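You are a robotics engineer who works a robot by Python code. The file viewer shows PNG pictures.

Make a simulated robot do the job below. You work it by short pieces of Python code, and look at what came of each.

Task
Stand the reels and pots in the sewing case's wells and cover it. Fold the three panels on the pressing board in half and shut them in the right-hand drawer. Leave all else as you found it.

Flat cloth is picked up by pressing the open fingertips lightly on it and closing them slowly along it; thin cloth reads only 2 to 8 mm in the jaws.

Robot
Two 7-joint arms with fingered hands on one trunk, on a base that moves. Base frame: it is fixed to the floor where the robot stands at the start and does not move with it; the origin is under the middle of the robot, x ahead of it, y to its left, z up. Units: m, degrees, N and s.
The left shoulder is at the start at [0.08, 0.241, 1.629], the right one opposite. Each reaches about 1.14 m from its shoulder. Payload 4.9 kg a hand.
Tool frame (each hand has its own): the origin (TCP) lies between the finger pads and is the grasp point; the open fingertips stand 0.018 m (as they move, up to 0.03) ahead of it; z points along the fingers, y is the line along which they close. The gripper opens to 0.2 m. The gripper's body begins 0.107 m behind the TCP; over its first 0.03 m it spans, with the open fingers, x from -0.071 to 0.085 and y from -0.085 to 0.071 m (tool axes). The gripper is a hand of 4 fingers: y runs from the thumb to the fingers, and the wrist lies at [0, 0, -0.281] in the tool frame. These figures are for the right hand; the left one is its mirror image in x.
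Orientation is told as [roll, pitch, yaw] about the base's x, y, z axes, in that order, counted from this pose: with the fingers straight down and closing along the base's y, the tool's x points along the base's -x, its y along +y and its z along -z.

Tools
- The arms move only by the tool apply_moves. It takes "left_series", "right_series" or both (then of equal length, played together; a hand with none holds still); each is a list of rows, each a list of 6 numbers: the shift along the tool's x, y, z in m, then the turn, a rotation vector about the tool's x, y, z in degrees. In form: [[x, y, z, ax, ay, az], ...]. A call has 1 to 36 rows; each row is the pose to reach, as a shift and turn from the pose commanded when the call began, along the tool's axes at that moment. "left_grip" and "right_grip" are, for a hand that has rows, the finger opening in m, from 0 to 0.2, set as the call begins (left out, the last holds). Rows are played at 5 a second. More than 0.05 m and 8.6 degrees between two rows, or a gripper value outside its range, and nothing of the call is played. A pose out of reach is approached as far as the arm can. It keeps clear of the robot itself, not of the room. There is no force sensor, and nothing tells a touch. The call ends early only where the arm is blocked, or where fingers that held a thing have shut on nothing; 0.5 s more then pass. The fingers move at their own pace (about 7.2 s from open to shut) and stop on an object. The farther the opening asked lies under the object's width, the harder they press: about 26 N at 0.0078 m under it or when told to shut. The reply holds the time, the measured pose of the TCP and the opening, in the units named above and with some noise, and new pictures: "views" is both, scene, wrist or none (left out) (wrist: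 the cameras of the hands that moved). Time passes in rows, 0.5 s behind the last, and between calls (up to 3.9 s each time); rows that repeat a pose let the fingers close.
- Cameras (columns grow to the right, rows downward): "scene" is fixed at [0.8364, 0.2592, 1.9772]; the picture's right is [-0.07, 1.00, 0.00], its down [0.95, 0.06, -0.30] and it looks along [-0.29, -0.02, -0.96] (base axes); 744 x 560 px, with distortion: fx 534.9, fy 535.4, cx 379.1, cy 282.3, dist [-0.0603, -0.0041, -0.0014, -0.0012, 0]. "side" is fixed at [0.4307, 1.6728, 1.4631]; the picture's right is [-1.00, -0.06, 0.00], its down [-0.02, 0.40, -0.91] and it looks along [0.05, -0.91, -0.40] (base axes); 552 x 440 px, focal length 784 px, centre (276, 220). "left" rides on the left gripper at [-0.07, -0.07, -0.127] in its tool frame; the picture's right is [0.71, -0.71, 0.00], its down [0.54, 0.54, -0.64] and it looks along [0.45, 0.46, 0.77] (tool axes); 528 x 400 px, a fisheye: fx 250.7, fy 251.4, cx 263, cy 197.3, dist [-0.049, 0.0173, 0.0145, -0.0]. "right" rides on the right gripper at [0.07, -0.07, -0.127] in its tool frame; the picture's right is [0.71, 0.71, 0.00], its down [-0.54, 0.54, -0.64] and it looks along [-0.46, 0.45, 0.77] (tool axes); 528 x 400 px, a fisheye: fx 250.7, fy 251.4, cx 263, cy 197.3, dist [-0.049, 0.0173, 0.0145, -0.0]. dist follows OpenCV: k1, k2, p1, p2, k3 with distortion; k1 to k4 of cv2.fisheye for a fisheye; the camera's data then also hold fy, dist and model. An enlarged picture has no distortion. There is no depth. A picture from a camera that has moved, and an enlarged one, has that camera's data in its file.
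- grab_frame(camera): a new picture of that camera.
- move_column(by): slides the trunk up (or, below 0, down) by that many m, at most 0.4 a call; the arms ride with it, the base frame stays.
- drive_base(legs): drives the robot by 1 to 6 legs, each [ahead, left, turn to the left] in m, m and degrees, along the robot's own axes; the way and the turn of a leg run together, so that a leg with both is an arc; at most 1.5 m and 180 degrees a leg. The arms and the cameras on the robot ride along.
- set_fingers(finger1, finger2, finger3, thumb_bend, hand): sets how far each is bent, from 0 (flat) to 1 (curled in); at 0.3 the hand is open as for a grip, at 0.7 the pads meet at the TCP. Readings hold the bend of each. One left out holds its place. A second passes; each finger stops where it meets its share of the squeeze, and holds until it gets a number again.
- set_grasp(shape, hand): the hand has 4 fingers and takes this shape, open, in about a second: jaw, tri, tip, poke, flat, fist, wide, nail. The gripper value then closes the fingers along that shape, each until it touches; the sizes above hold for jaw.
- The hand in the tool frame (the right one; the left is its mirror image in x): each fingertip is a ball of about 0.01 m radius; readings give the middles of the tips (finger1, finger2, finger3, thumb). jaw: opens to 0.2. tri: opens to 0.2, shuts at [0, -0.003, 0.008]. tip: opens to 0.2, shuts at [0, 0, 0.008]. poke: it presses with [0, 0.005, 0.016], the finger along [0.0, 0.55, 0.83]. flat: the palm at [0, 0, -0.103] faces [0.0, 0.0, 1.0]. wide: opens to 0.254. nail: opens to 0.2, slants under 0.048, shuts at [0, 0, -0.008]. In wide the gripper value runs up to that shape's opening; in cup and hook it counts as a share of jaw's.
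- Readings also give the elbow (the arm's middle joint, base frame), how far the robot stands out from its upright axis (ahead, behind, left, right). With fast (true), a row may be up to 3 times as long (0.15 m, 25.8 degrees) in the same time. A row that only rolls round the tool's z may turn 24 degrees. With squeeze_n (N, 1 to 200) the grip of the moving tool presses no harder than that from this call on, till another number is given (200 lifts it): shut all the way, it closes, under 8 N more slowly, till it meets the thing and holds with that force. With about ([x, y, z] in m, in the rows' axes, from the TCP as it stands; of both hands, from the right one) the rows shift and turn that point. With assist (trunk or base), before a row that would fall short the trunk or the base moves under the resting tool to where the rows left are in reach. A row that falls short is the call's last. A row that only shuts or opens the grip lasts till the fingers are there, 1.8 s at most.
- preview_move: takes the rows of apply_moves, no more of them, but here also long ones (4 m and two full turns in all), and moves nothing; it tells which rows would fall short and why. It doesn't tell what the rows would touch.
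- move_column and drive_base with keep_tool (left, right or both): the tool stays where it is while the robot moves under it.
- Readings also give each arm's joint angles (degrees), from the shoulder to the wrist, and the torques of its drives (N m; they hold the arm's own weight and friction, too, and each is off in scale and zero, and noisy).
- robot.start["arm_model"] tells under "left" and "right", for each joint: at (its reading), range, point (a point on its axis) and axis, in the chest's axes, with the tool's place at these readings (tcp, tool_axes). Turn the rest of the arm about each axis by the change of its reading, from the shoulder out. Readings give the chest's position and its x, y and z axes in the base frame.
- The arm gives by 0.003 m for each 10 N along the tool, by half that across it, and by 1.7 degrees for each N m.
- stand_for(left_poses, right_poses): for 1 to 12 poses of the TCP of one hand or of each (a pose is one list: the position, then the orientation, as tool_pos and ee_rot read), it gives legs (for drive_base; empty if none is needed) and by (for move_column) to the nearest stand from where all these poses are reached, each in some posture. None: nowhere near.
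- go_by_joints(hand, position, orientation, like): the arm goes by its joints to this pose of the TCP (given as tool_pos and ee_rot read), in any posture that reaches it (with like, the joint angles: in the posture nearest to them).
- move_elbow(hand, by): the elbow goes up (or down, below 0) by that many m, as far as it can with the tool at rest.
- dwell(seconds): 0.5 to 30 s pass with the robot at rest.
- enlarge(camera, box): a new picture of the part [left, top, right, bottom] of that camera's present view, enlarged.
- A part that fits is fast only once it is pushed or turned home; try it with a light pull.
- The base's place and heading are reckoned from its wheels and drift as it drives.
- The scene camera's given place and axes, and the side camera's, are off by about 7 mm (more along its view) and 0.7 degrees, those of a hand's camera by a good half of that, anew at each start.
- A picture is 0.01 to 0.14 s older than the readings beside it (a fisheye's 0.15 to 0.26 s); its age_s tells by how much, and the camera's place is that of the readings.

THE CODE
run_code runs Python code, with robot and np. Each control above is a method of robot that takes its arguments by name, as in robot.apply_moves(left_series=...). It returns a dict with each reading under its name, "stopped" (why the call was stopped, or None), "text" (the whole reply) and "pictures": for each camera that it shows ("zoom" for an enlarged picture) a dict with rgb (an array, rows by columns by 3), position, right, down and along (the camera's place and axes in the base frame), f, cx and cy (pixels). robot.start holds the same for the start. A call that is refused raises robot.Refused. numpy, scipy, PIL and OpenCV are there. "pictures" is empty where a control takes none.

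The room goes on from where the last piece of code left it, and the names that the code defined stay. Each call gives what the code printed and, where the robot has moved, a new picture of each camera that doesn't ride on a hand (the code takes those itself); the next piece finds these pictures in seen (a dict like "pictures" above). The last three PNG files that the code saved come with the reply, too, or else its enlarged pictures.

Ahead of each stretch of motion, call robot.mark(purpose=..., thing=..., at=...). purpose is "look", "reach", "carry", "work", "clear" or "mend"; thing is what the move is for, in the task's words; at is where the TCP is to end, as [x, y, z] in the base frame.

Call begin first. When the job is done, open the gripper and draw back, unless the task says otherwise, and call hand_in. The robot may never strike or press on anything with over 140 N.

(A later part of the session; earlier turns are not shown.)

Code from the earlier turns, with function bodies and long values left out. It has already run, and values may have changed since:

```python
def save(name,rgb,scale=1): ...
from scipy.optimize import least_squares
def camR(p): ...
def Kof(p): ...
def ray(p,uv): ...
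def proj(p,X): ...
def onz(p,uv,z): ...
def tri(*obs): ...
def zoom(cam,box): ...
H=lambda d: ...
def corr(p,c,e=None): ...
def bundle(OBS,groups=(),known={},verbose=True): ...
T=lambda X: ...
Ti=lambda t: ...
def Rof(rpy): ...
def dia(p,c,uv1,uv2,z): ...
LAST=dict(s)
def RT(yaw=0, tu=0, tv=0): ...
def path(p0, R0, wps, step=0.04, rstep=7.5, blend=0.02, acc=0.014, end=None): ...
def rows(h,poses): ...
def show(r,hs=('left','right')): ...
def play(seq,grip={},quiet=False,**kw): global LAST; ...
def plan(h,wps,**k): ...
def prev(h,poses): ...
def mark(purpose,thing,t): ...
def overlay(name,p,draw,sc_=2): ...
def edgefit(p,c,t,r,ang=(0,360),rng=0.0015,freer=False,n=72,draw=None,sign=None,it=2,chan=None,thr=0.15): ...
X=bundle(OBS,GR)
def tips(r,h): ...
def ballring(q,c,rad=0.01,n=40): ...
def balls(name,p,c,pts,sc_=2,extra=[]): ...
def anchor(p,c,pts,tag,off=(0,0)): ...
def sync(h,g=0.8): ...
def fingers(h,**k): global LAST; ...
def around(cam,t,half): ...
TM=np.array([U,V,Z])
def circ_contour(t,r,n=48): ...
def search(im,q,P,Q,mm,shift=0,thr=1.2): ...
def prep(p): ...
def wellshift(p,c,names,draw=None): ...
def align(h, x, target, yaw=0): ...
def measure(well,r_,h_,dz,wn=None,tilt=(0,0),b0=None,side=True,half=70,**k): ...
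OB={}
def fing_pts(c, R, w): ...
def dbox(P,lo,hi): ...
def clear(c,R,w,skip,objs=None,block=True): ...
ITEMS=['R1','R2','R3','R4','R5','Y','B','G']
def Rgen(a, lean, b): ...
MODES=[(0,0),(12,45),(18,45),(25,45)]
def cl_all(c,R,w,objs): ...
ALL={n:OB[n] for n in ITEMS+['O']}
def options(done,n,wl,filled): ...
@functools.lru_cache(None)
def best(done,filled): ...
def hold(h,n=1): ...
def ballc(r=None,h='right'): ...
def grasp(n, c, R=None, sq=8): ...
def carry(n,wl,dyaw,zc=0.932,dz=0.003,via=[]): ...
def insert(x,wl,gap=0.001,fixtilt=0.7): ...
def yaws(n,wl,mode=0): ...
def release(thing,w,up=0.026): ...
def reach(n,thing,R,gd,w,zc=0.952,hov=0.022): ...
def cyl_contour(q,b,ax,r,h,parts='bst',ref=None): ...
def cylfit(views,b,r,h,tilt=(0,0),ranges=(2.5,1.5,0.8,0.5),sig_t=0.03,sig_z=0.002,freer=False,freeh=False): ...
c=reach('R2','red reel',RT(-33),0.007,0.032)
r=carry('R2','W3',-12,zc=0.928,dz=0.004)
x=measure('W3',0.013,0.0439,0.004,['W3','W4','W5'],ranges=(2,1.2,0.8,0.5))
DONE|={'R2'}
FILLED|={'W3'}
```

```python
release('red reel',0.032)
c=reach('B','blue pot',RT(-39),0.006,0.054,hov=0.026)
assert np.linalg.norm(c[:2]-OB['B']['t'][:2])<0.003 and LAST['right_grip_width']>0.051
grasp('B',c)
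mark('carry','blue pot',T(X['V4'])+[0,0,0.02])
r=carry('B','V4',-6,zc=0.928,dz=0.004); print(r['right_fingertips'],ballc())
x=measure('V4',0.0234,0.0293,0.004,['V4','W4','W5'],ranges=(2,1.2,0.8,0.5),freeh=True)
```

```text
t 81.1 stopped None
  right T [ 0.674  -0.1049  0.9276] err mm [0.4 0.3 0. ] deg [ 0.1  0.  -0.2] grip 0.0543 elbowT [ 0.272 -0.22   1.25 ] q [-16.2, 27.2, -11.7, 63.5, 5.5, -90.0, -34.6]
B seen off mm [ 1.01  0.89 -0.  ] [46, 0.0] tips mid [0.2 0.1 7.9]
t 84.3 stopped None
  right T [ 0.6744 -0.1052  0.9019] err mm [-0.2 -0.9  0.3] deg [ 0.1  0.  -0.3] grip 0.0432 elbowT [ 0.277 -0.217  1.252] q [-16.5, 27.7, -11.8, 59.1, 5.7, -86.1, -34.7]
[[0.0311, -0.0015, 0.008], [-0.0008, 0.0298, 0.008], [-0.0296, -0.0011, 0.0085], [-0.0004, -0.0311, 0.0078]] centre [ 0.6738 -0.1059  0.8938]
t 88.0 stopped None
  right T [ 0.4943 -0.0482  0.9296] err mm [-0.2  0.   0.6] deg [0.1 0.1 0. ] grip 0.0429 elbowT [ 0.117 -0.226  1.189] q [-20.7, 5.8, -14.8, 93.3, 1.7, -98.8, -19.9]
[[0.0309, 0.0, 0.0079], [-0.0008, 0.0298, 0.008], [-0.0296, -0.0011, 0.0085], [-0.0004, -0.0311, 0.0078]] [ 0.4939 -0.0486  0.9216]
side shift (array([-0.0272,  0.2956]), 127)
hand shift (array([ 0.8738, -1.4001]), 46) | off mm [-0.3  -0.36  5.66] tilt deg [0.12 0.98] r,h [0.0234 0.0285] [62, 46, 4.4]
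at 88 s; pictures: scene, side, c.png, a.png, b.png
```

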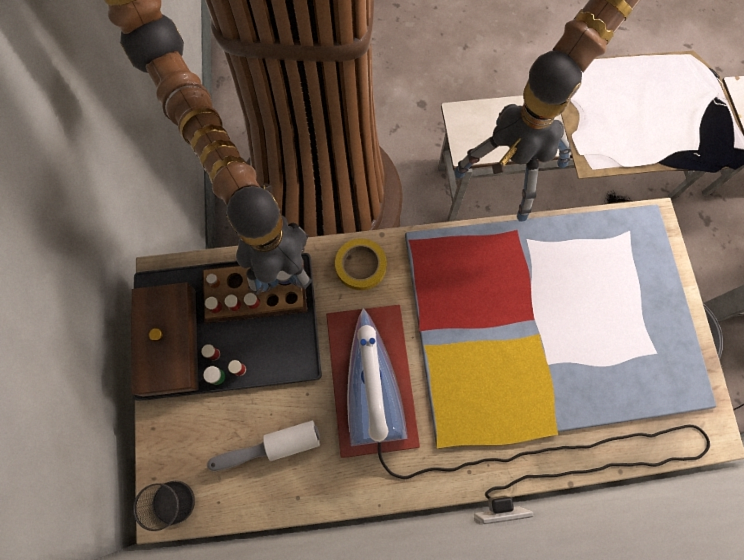

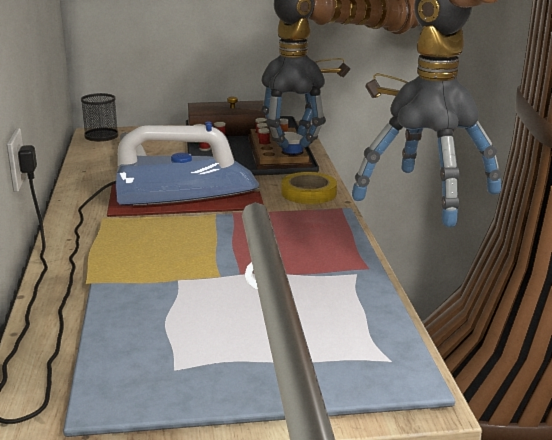

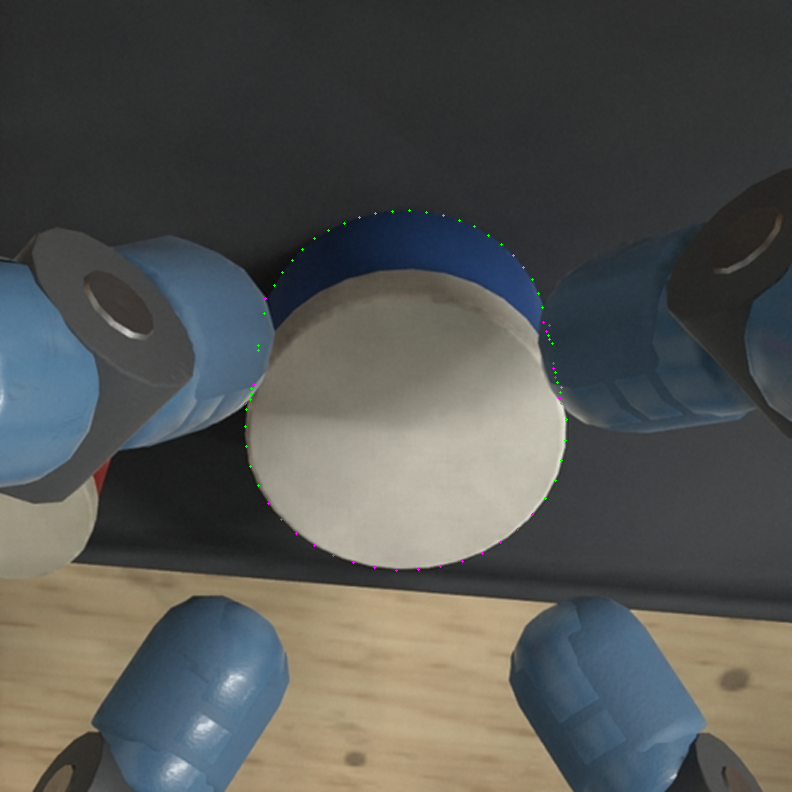

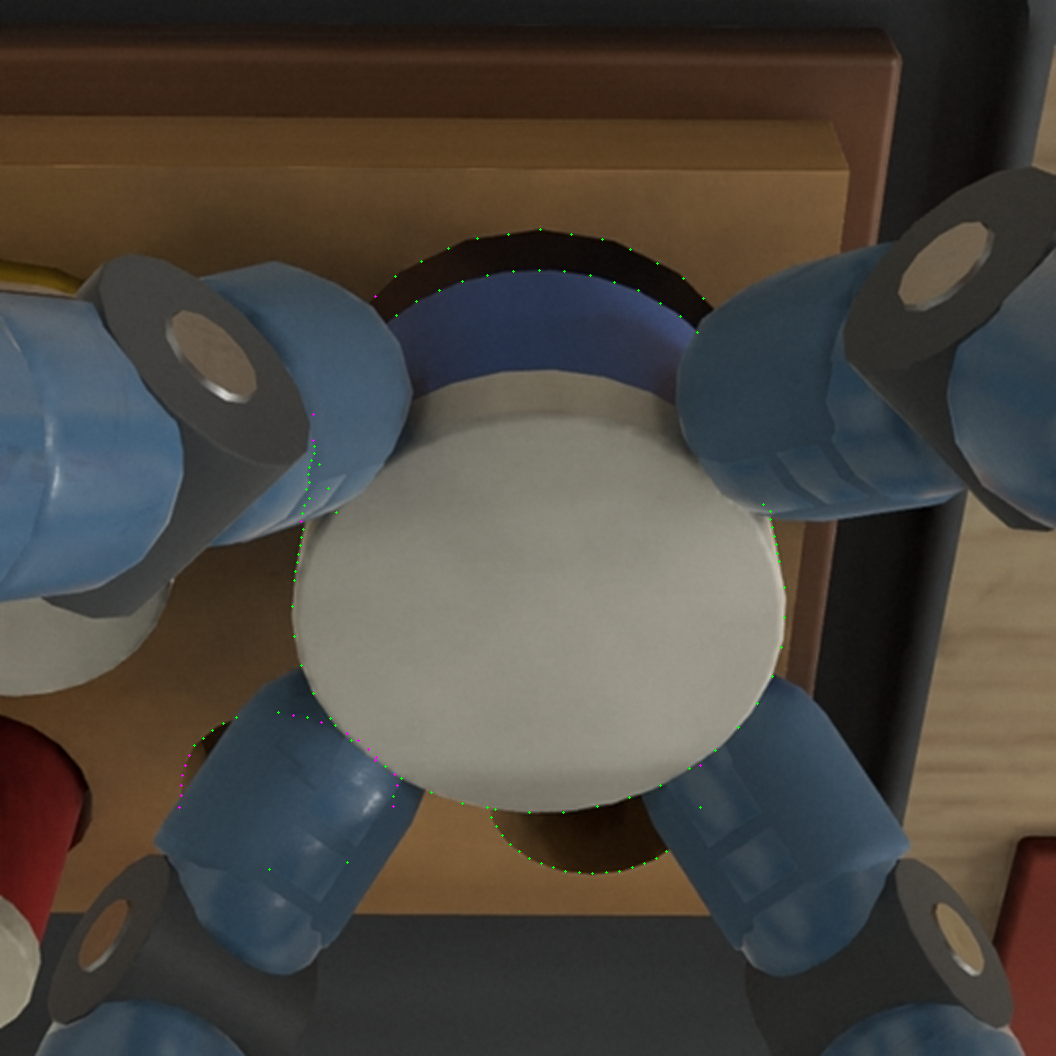

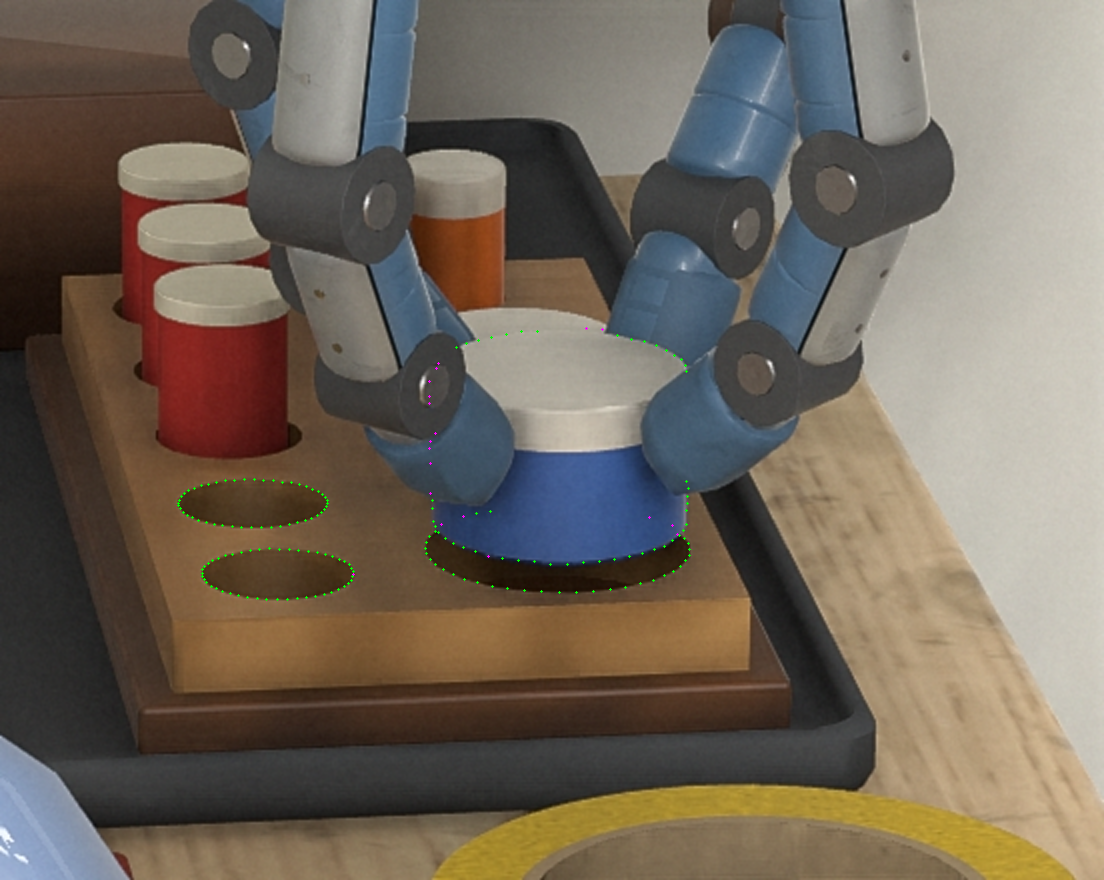

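```python
insert(x,'V4',gap=0.003,fixtilt=0.3)
save('a.png',around('side',T(X['V4'])+[0,0,0.02],37)['rgb'],1.2)
DONE|={'B'}; FILLED|={'V4'}; yaws('R3','W4'); yaws('R3','W4',1)
for n in ('R1','G','R3'):
    print(n,[ (l,round(options(DONE,n,'W4',FILLED)[0][i].max(),1)) for i,(l,b) in enumerate(MODES)])
```

```text
t 89.6 stopped None
  right T [ 0.4948 -0.0488  0.9121] err mm [ 0.  -0.8  0.2] deg [-0.2  0.1  0.1] grip 0.0432 elbowT [ 0.117 -0.226  1.188] q [-20.6, 5.8, -14.8, 90.9, 1.7, -96.4, -20.0]
7 [[0.0313, -0.0009, 0.0079], [0.0008, 0.0295, 0.0082], [-0.0295, -0.0009, 0.0079], [-0.0004, -0.0311, 0.0078]]
R3 {-90: -6.2, -84: -7.2, -78: -7.4, -72: -6.9, -66: -5.7, -60: -4.6, -54: -2.4, -48: 0.5, -42: -0.1, -36: -0.6, -30: -0.0, -24: 0.8, -18: -0.6, -12: -3.2, -6: -5.1, 0: -6.2}
W4 {-90: -10.5, -84: -10.5, -78: -10.5, -72: -9.3, -66: -7.0, -60: -3.6, -54: -0.1, -48: 1.8, -42: 3.2, -36: -0.2, -30: -3.7, -24: -7.1, -18: -9.3, -12: -10.5, -6: -10.5, 0: -10.5}
R3 {0: 1.2, 3: 3.2, 6: 5.0, 9: 5.9, 12: 6.2, 15: 6.4, 18: 5.1, 21: 3.8, 24: 2.5, 27: 1.4, 81: 1.1, 84: 2.2, 87: 3.5, 90: 4.7, 93: 6.1, 96: 6.2, 99: 5.9, 102: 5.7, 105: 5.8, 108: 6.1, 111: 5.1, 114: 3.8, 117: 2.6, 120: 1.4}
W4 {0: 4.1, 3: 2.6, 6: 1.1, 81: 1.2, 84: 2.7, 87: 2.1, 90: 1.5, 93: 1.1, 354: 1.8, 357: 3.3}
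R1 [(0, np.float64(-10.1)), (12, np.float64(-5.1)), (18, np.float64(-5.8)), (25, np.float64(-4.6))]
G [(0, np.float64(-5.5)), (12, np.float64(-3.0)), (18, np.float64(-1.5)), (25, np.float64(1.3))]
R3 [(0, np.float64(0.9)), (12, np.float64(6.4)), (18, np.float64(7.3)), (25, np.float64(9.9))]
at 90 s; pictures: scene, side, a.png
```

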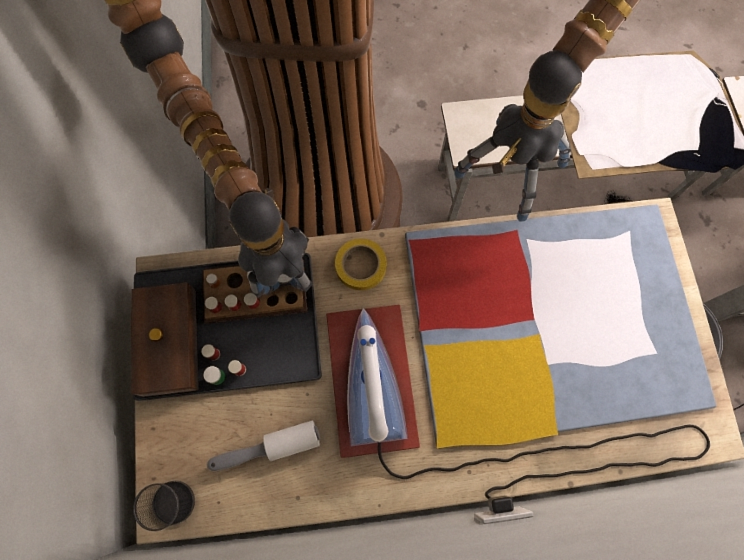

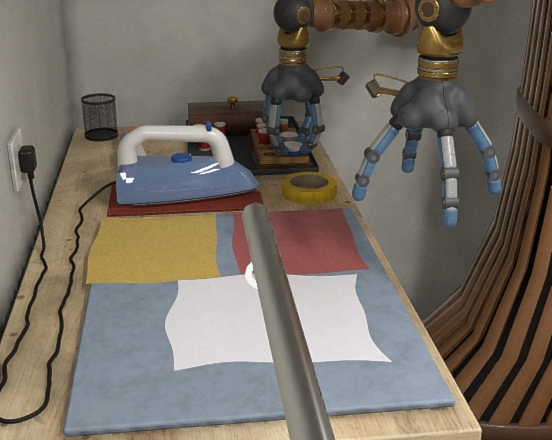

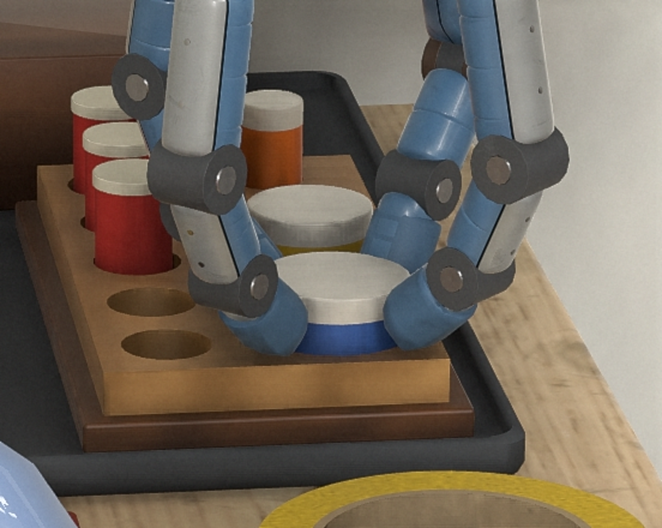

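```python
cur=lambda: {**{n:OB[n] for n in ITEMS+['O'] if n not in DONE},**{w:ALL[w] for w in FILLED}}
o=OB['R3']
print([(y,)+clear(o['t']+[0,0,o['h']-0.005],RT(y),0.031,'R3',cur()) for y in (-48,-45,-30,-27,-24,-21)])
print([(y,)+clear(ALL['W4']['t']+[0,0,0.0435-0.005+0.001],RT(y),0.031,'R3',cur()) for y in (-48,-45,-42)])
release('blue pot',0.053,up=0.034)
c=reach('R3','red reel',RT(-25),0.005,0.031)
assert np.linalg.norm(c[:2]-OB['R3']['t'][:2])<0.003 and LAST['right_grip_width']<0.034
grasp('R3',c)
mark('carry','red reel',T(X['W4'])+[0,0,0.03])
r=carry('R3','W4',-19,zc=0.928,dz=0.004); print(r['right_fingertips'],ballc())
x=measure('W4',0.013,0.0439,0.004,['W4','W5'],ranges=(2,1.2,0.8,0.5))
```

```text
[(-48, np.float64(1.6), 'G'), (-45, np.float64(2.3), 'R1'), (-30, np.float64(1.8), 'R1'), (-27, np.float64(2.3), 'R1'), (-24, np.float64(2.7), 'R1'), (-21, np.float64(2.0), 'G')]
[(-48, np.float64(2.8), 'V3'), (-45, np.float64(3.5), 'V3'), (-42, np.float64(3.1), 'W3')]
t 95.1 stopped None
  right T [ 0.6815 -0.1617  0.9391] err mm [ 0.3 -0.5  0.3] deg [-0.1 -0.   0. ] grip 0.032 elbowT [ 0.271 -0.243  1.248] q [-10.6, 26.6, -12.6, 66.1, 5.5, -91.9, -53.5]
R3 seen off mm [ 2.19  1.47 -0.  ] [45, 0.0] tips mid [0.1 0.1 7.9]
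t 97.8 stopped None
  right T [ 0.6833 -0.1598  0.9169] err mm [-0.1 -0.1  0.1] deg [-0.2 -0.1  0. ] grip 0.0234 elbowT [ 0.275 -0.24   1.25 ] q [-11.0, 27.2, -12.6, 62.1, 5.7, -88.4, -53.4]
[[0.0206, 0.0004, 0.0075], [-0.0004, 0.0212, 0.0071], [-0.0212, 0.0002, 0.0068], [-0.0006, -0.0202, 0.0081]] centre [ 0.6838 -0.1596  0.9095]
t 101.3 stopped None
  right T [ 0.5462 -0.0804  0.9441] err mm [0.2 0.2 0. ] deg [ 0.1 -0.1  0.1] grip 0.0221 elbowT [ 0.155 -0.227  1.197] q [-17.8, 10.7, -13.2, 89.3, 2.5, -99.5, -25.6]
[[0.0206, 0.0004, 0.0075], [0.0, 0.0211, 0.0081], [-0.0208, -0.0006, 0.0081], [-0.0006, -0.0202, 0.0081]] [ 0.5465 -0.0804  0.9362]
side shift (array([-0.0315,  0.3241]), 84)
hand shift (array([ 0.7438, -0.5379]), 41) | off mm [-0.45 -0.52  4.68] tilt deg [-0.    0.01] r,h [0.013  0.0439] [52, 50, 1.5]
at 101 s; pictures: scene, side, c.png, a.png, b.png
```

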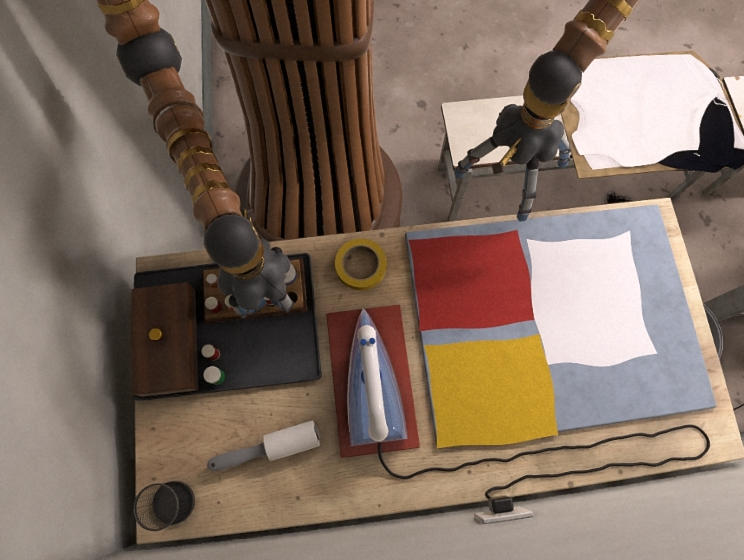

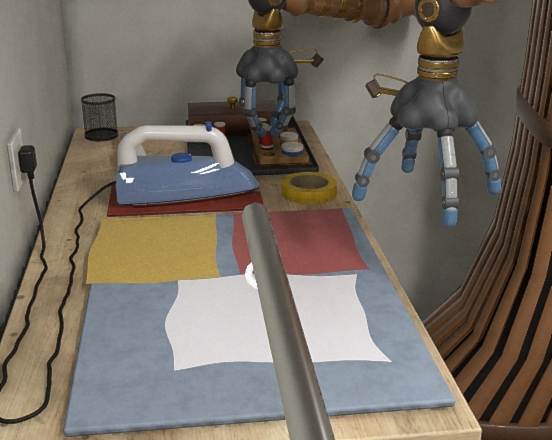

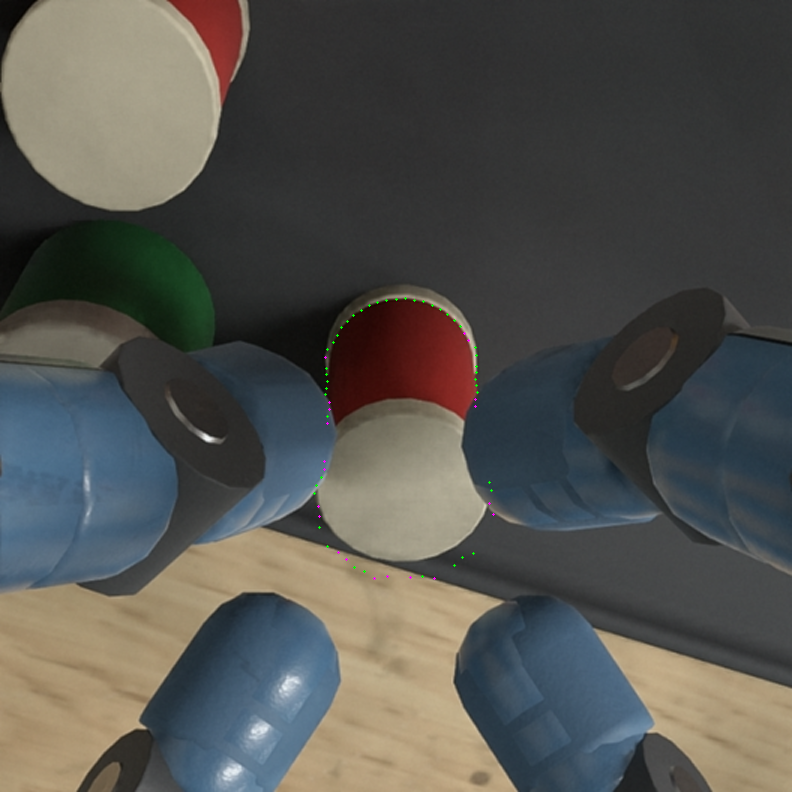

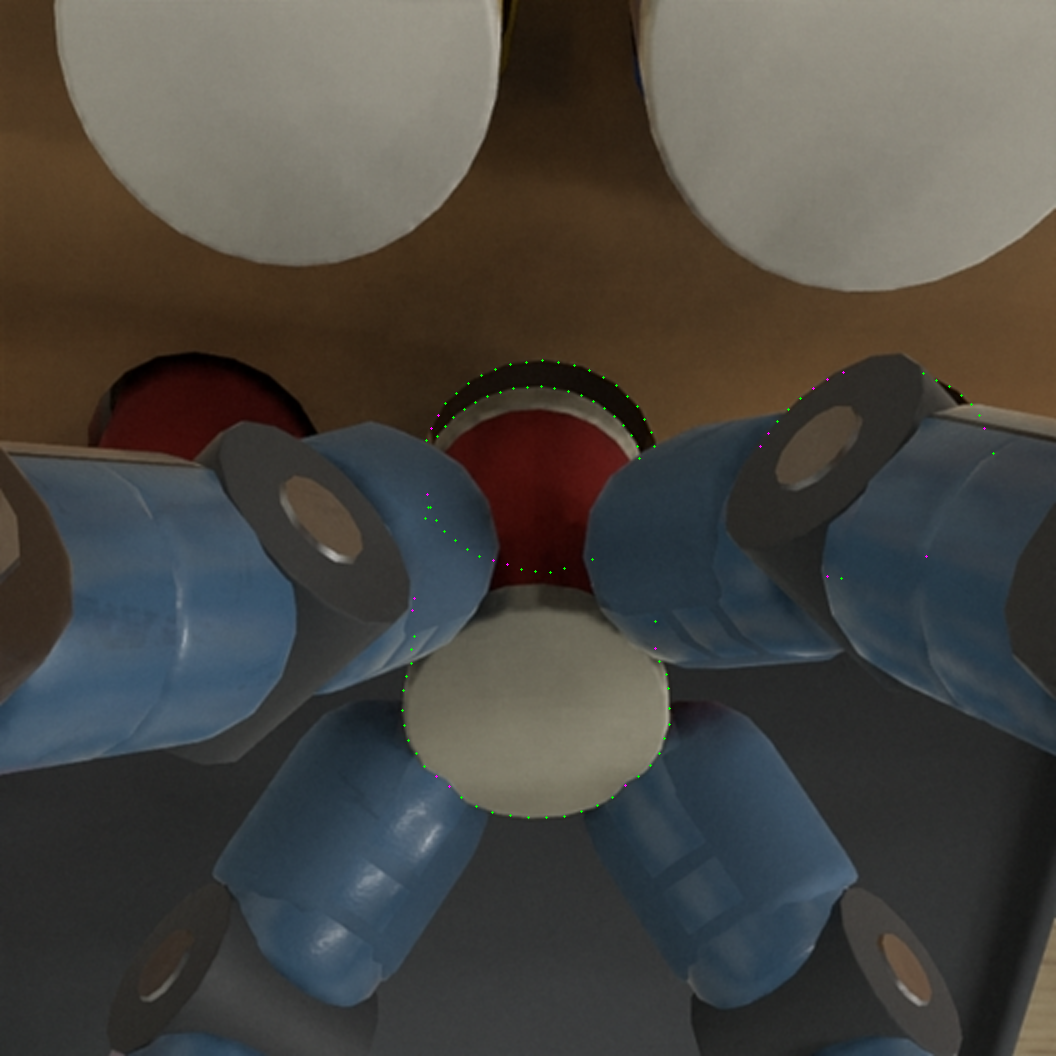

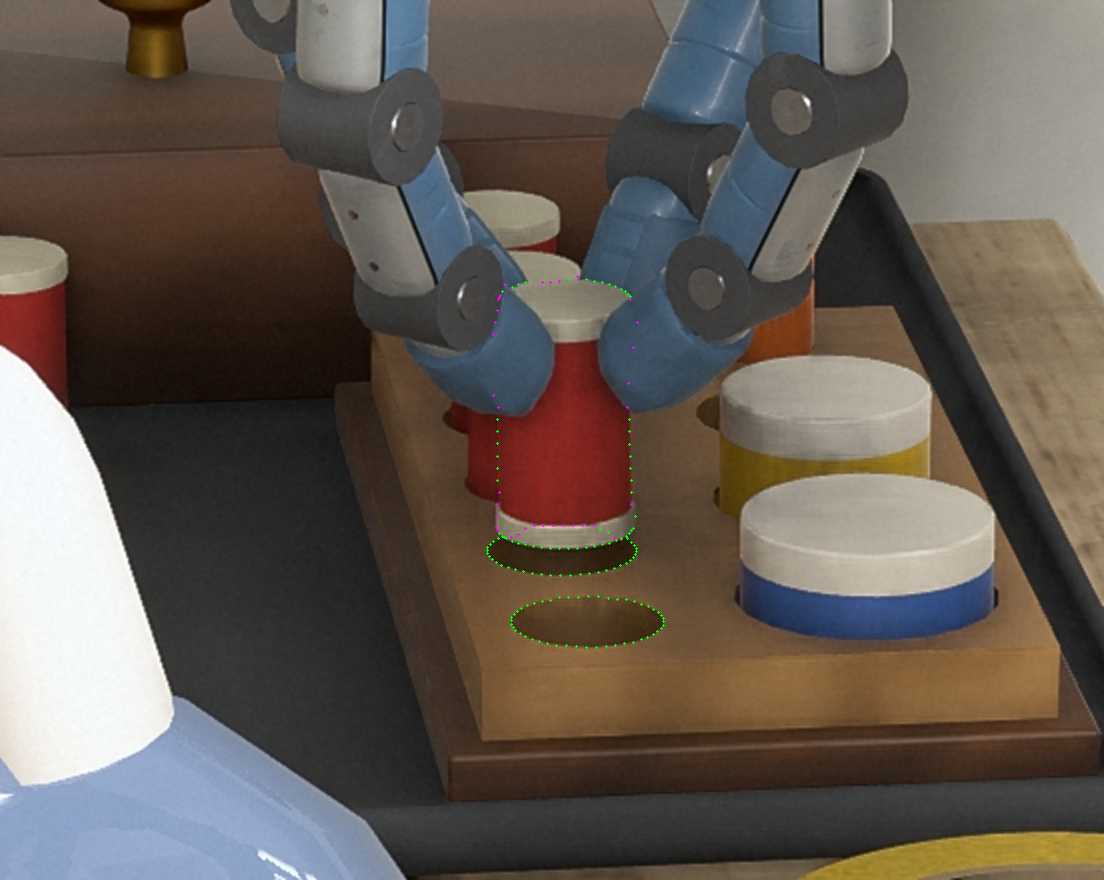

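```python
insert(x,'W4')
save('a.png',around('side',T(X['W4'])+[0,0,0.02],37)['rgb'],1.2)
DONE|={'R3'}; FILLED|={'W4'}
zS=zoom('scene',[170,310,263,400]); d=[]
for n in ('R1','G'):
    o=OB[n]; xx,k=cylfit([(zS,'scene',np.zeros(2),d)],o['t'],o['r'],o['h'],sig_t=1e-5,sig_z=2e-6,freeh=True,ranges=(1.5,1,0.6)); print(n,xx,k)
overlay('b.png',zS,d,1.5)
for n,gd in (('R1',0.010),('G',0.011)):
    o=OB[n]
    for l in (20,25,28): print(n,l,[(y,)+clear(o['t']+[0,0,o['h']-gd],Rgen(y,l,45),2*o['r']+0.005,n,cur()) for y in (78,84,90,96)])
yaws('R1','W5',3)
```

```text
t 103.1 stopped None
  right T [ 0.5462 -0.08    0.926 ] err mm [-0.2  0.1  0.1] deg [-0.  -0.1  0.2] grip 0.0221 elbowT [ 0.154 -0.227  1.197] q [-17.8, 10.5, -13.2, 87.0, 2.5, -96.9, -25.6]
7 [[0.0206, 0.0004, 0.0075], [0.0, 0.0211, 0.0081], [-0.0208, -0.0006, 0.0081], [-0.0006, -0.0202, 0.0081]]
R1 [ 0.6429 -0.2134  0.8703 -0.      0.      0.013   0.0432] [76, 0.0]
G [ 0.6904 -0.2091  0.8703 -0.      0.      0.0165  0.0381] [82, 0.0]
R1 20 [(78, np.float64(-6.1), 'G'), (84, np.float64(-1.3), 'G'), (90, np.float64(0.9), 'cover'), (96, np.float64(-1.0), 'cover')]
R1 25 [(78, np.float64(-5.9), 'G'), (84, np.float64(-1.0), 'G'), (90, np.float64(3.8), 'G'), (96, np.float64(1.8), 'cover')]
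R1 28 [(78, np.float64(-5.8), 'G'), (84, np.float64(-0.9), 'G'), (90, np.float64(3.8), 'G'), (96, np.float64(3.4), 'cover')]
G 20 [(78, np.float64(-5.2), 'cover'), (84, np.float64(-1.2), 'cover'), (90, np.float64(-0.1), 'cover'), (96, np.float64(-3.0), 'cover')]
G 25 [(78, np.float64(-3.8), 'R1'), (84, np.float64(-0.8), 'R1'), (90, np.float64(2.3), 'R1'), (96, np.float64(0.2), 'cover')]
G 28 [(78, np.float64(-3.4), 'R1'), (84, np.float64(-0.8), 'R1'), (90, np.float64(2.3), 'R1'), (96, np.float64(2.3), 'cover')]
R1 {87: 1.5, 90: 3.9, 93: 2.9, 96: 1.5}
W5 {0: 3.0, 3: 1.6, 78: 1.2, 81: 2.5, 84: 3.8, 87: 5.0, 90: 6.3, 93: 5.2, 96: 3.9, 99: 2.6, 102: 1.4, 276: 1.1, 354: 1.1, 357: 2.6}
at 103 s; pictures: scene, side, a.png, b.png
```

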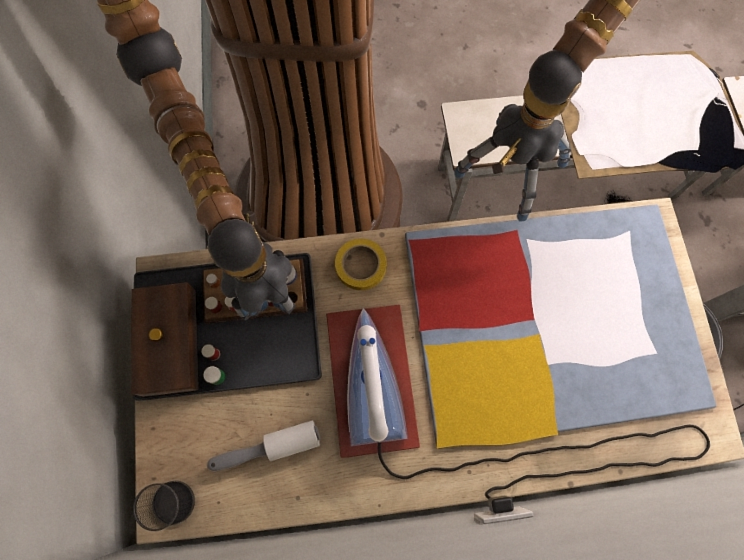

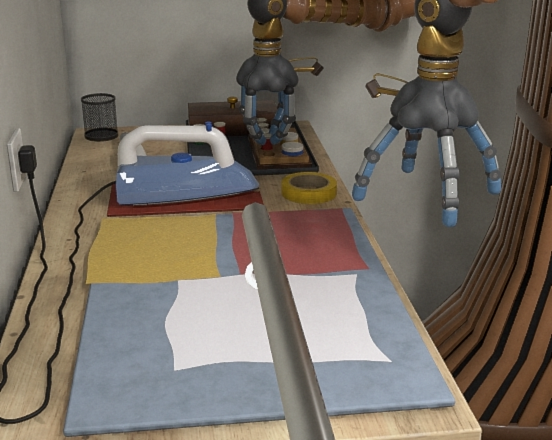

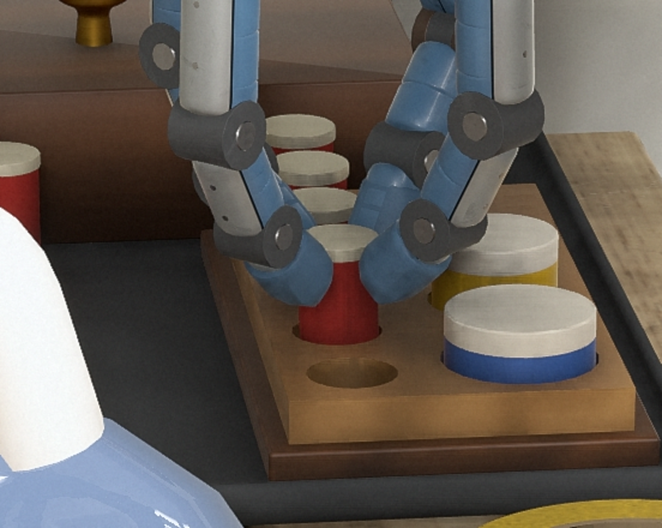

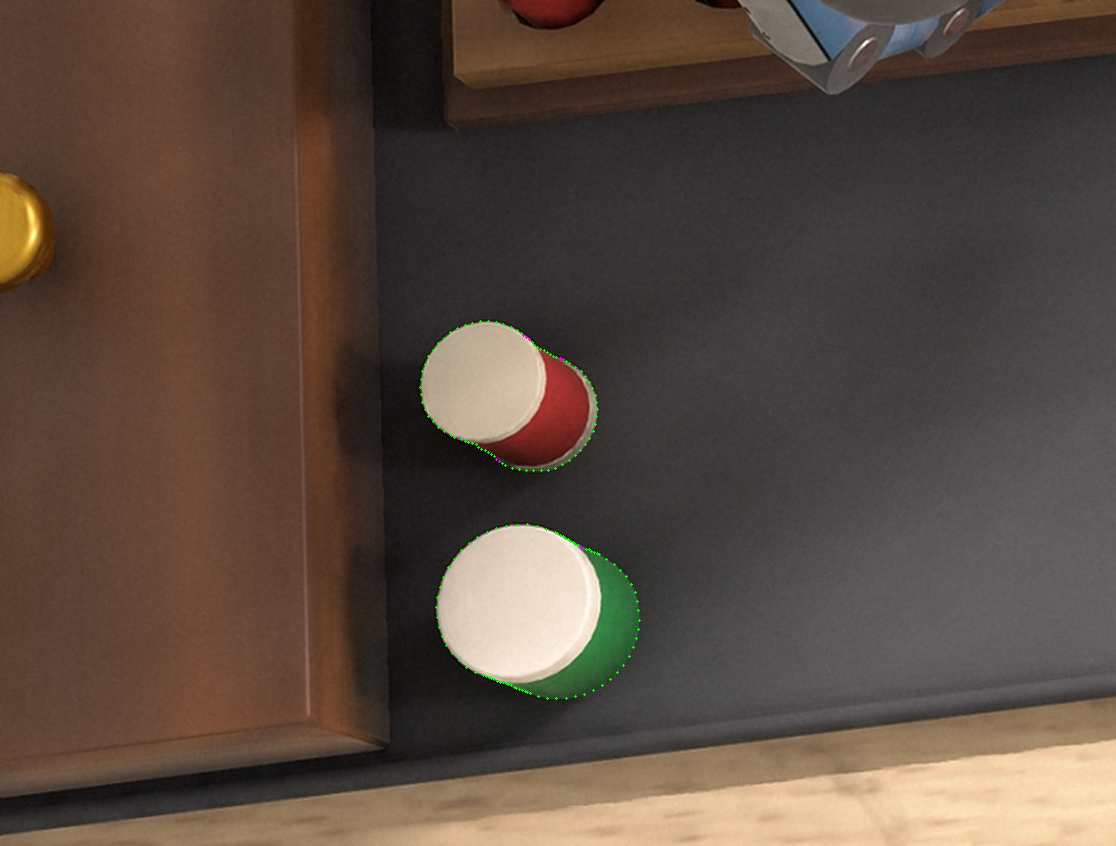

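```python
release('red reel',0.032)
RL=RT(-45,tu=-25)
print(prev('right',plan('right',[((0.643,-0.21,0.91),RL)]))[:60],prev('right',plan('right',[((0.69,-0.205,0.905),RL)]))[:60],prev('right',plan('right',[((0.546,-0.04,0.92),RL)]))[:60])
c=reach('R1','red reel',RL,0.011,0.033,zc=0.962,hov=0.03)
```

```text
every row is in reach
right fingertips at the last pose, as  every row is in reach
right fingertips at the last pose, as  every row is in reach
right fingertips at the last pose, as 
t 108.2 stopped None
  right T [ 0.6434 -0.2105  0.94  ] err mm [ 0.5 -0.5 -0.1] deg [-0.  0.  0.] grip 0.0322 elbowT [ 0.247 -0.222  1.235] q [-15.7, 23.4, -14.6, 67.7, -18.1, -97.9, -28.2]
R1 seen off mm [-0.95  2.04 -0.  ] [44, 0.0] tips mid [0.  0.1 8.3]
at 108 s; pictures: scene, side, c.png
```

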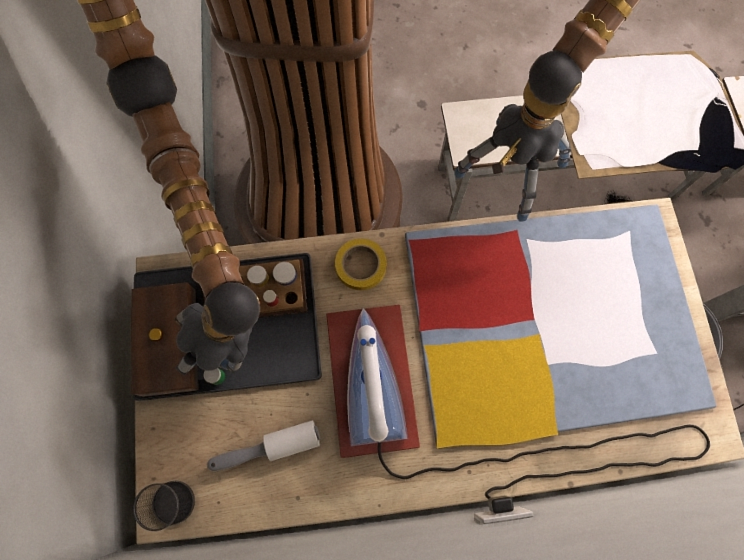

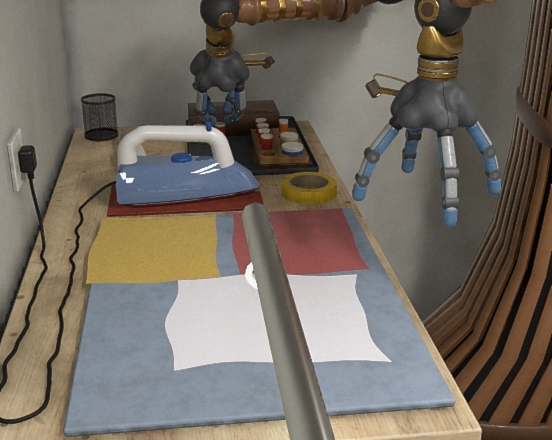

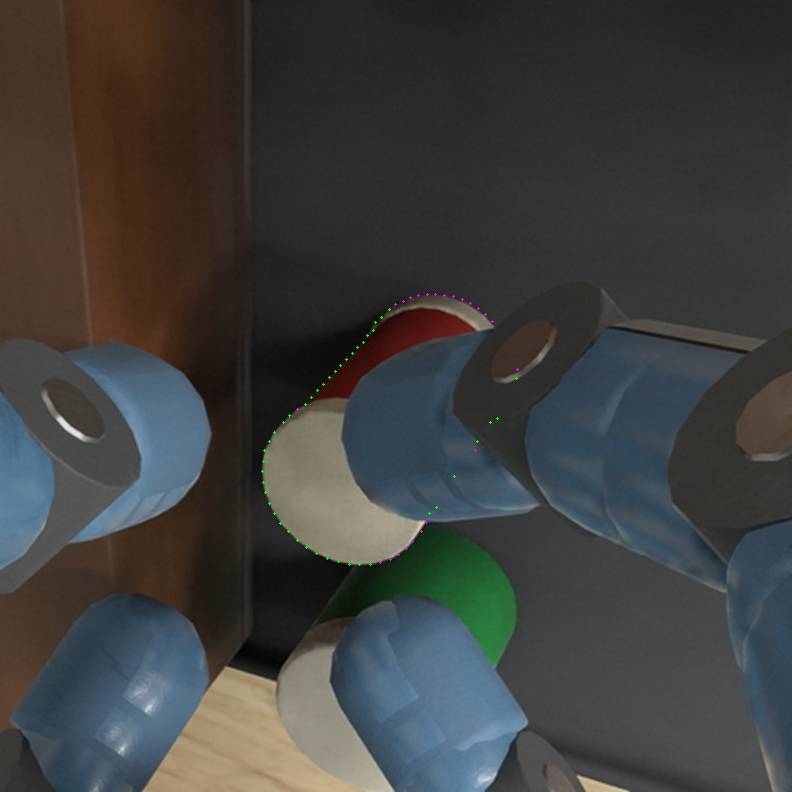

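```python
c[:2]=OB['R1']['t'][:2]+[-0.0004,0.0013]
grasp('R1',c)
zg=around('right',OB['R1']['t']+[0,0,0.025],70); zh=around('side',OB['R1']['t']+[0,0,0.025],37); save('a.png',zg['rgb'],1.5); save('b.png',zh['rgb'],1.5)
```

```text
t 111.0 stopped None
  right T [ 0.6423 -0.2084  0.9097] err mm [-0.3  0.3 -0.4] deg [ 0.  -0.   0.1] grip 0.0237 elbowT [ 0.25  -0.219  1.237] q [-16.3, 23.9, -14.6, 62.7, -17.7, -93.8, -26.3]
[[0.0196, 0.0004, 0.008], [0.0001, 0.0215, 0.0079], [-0.0219, 0.0004, 0.0076], [0.0004, -0.0203, 0.0077]] centre [ 0.643  -0.2117  0.9026]
at 111 s; pictures: scene, side, a.png, b.png
```

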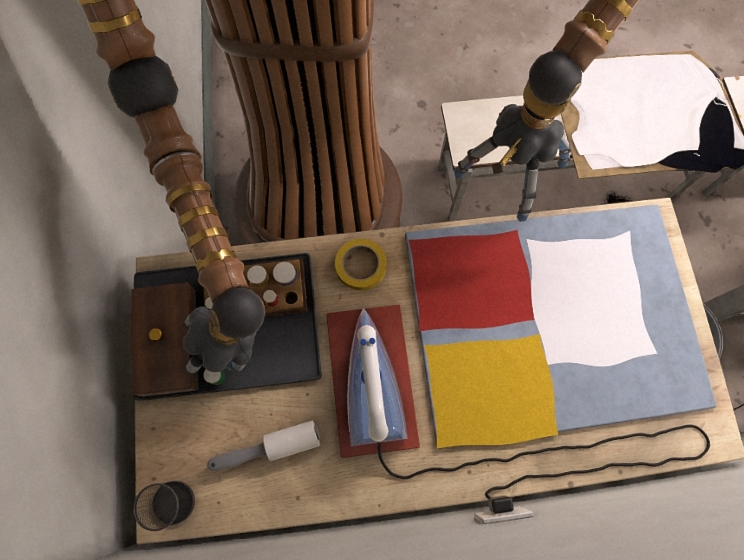

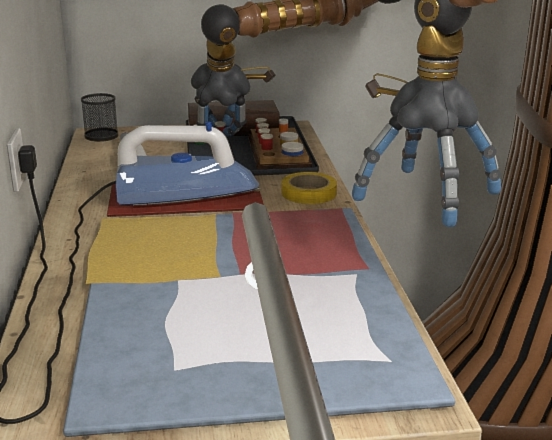

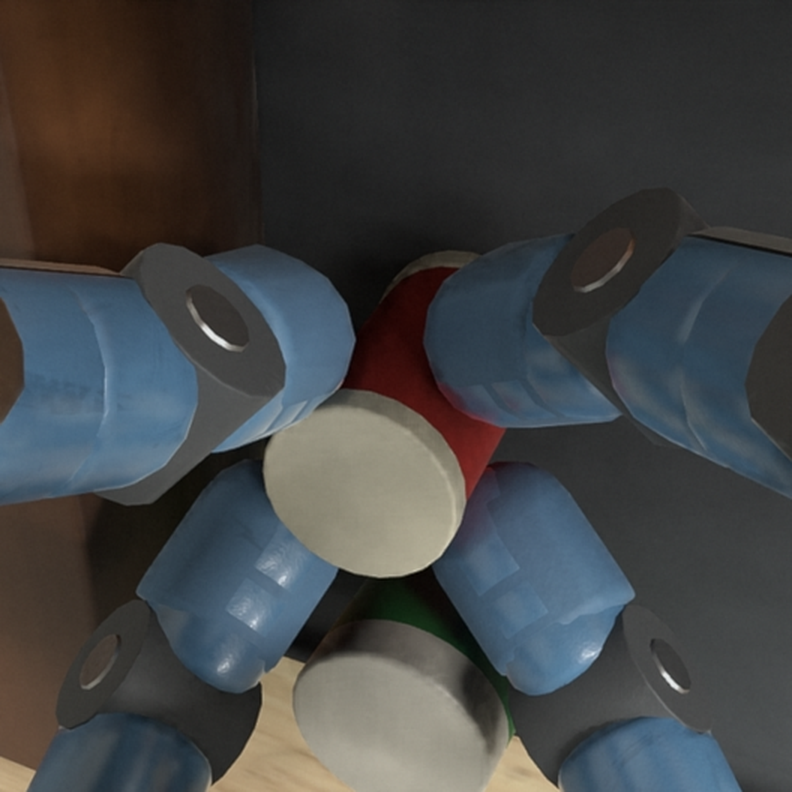

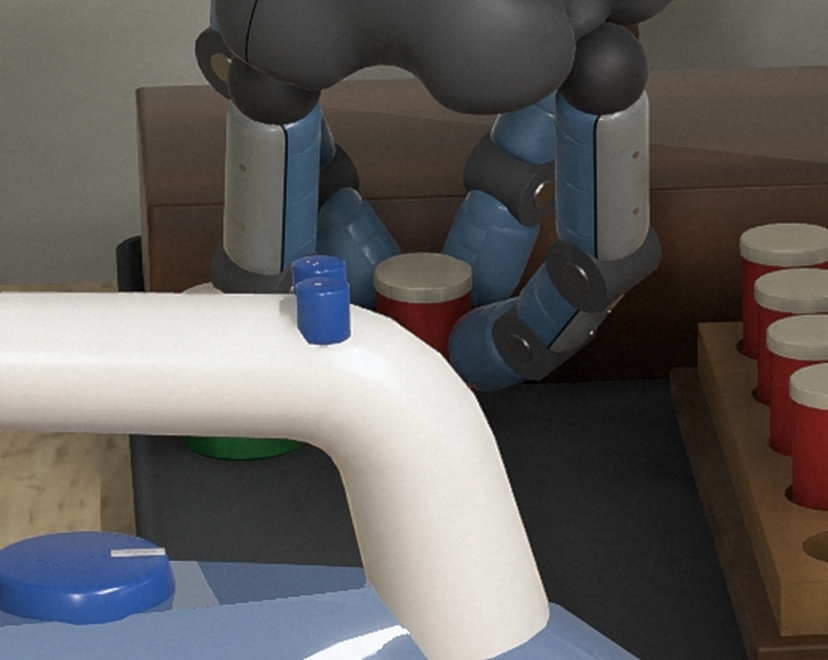

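```python
mark('carry','red reel',T(X['W5'])+[0,0,0.025])
r=carry('R1','W5',0,zc=0.930,dz=0.006); print(r['right_fingertips'],ballc())
x=measure('W5',0.013,0.0435,0.006,['W5'],ranges=(3,2,1.2,0.8,0.5),sig_t=0.1)
```

```text
t 114.9 stopped None
  right T [ 0.5456 -0.0372  0.9386] err mm [-0.2  0.3 -0.3] deg [-0.  0.  0.] grip 0.0233 elbowT [ 0.212 -0.171  1.225] q [-31.0, 20.7, -18.2, 71.8, -14.0, -106.3, -10.5]
[[0.0196, 0.0004, 0.008], [-0.0002, 0.021, 0.0075], [-0.0226, -0.0012, 0.0084], [0.0004, -0.0203, 0.0077]] [ 0.5461 -0.041   0.9317]
side shift (array([-0.0237,  0.3615]), 35)
hand shift (array([ 1.0829, -0.2843]), 19) | off mm [ 0.42 -3.69  6.2 ] tilt deg [-0.69  5.52] r,h [0.013  0.0435] [64, 66, -0.4]
at 115 s; pictures: scene, side, a.png, b.png
```

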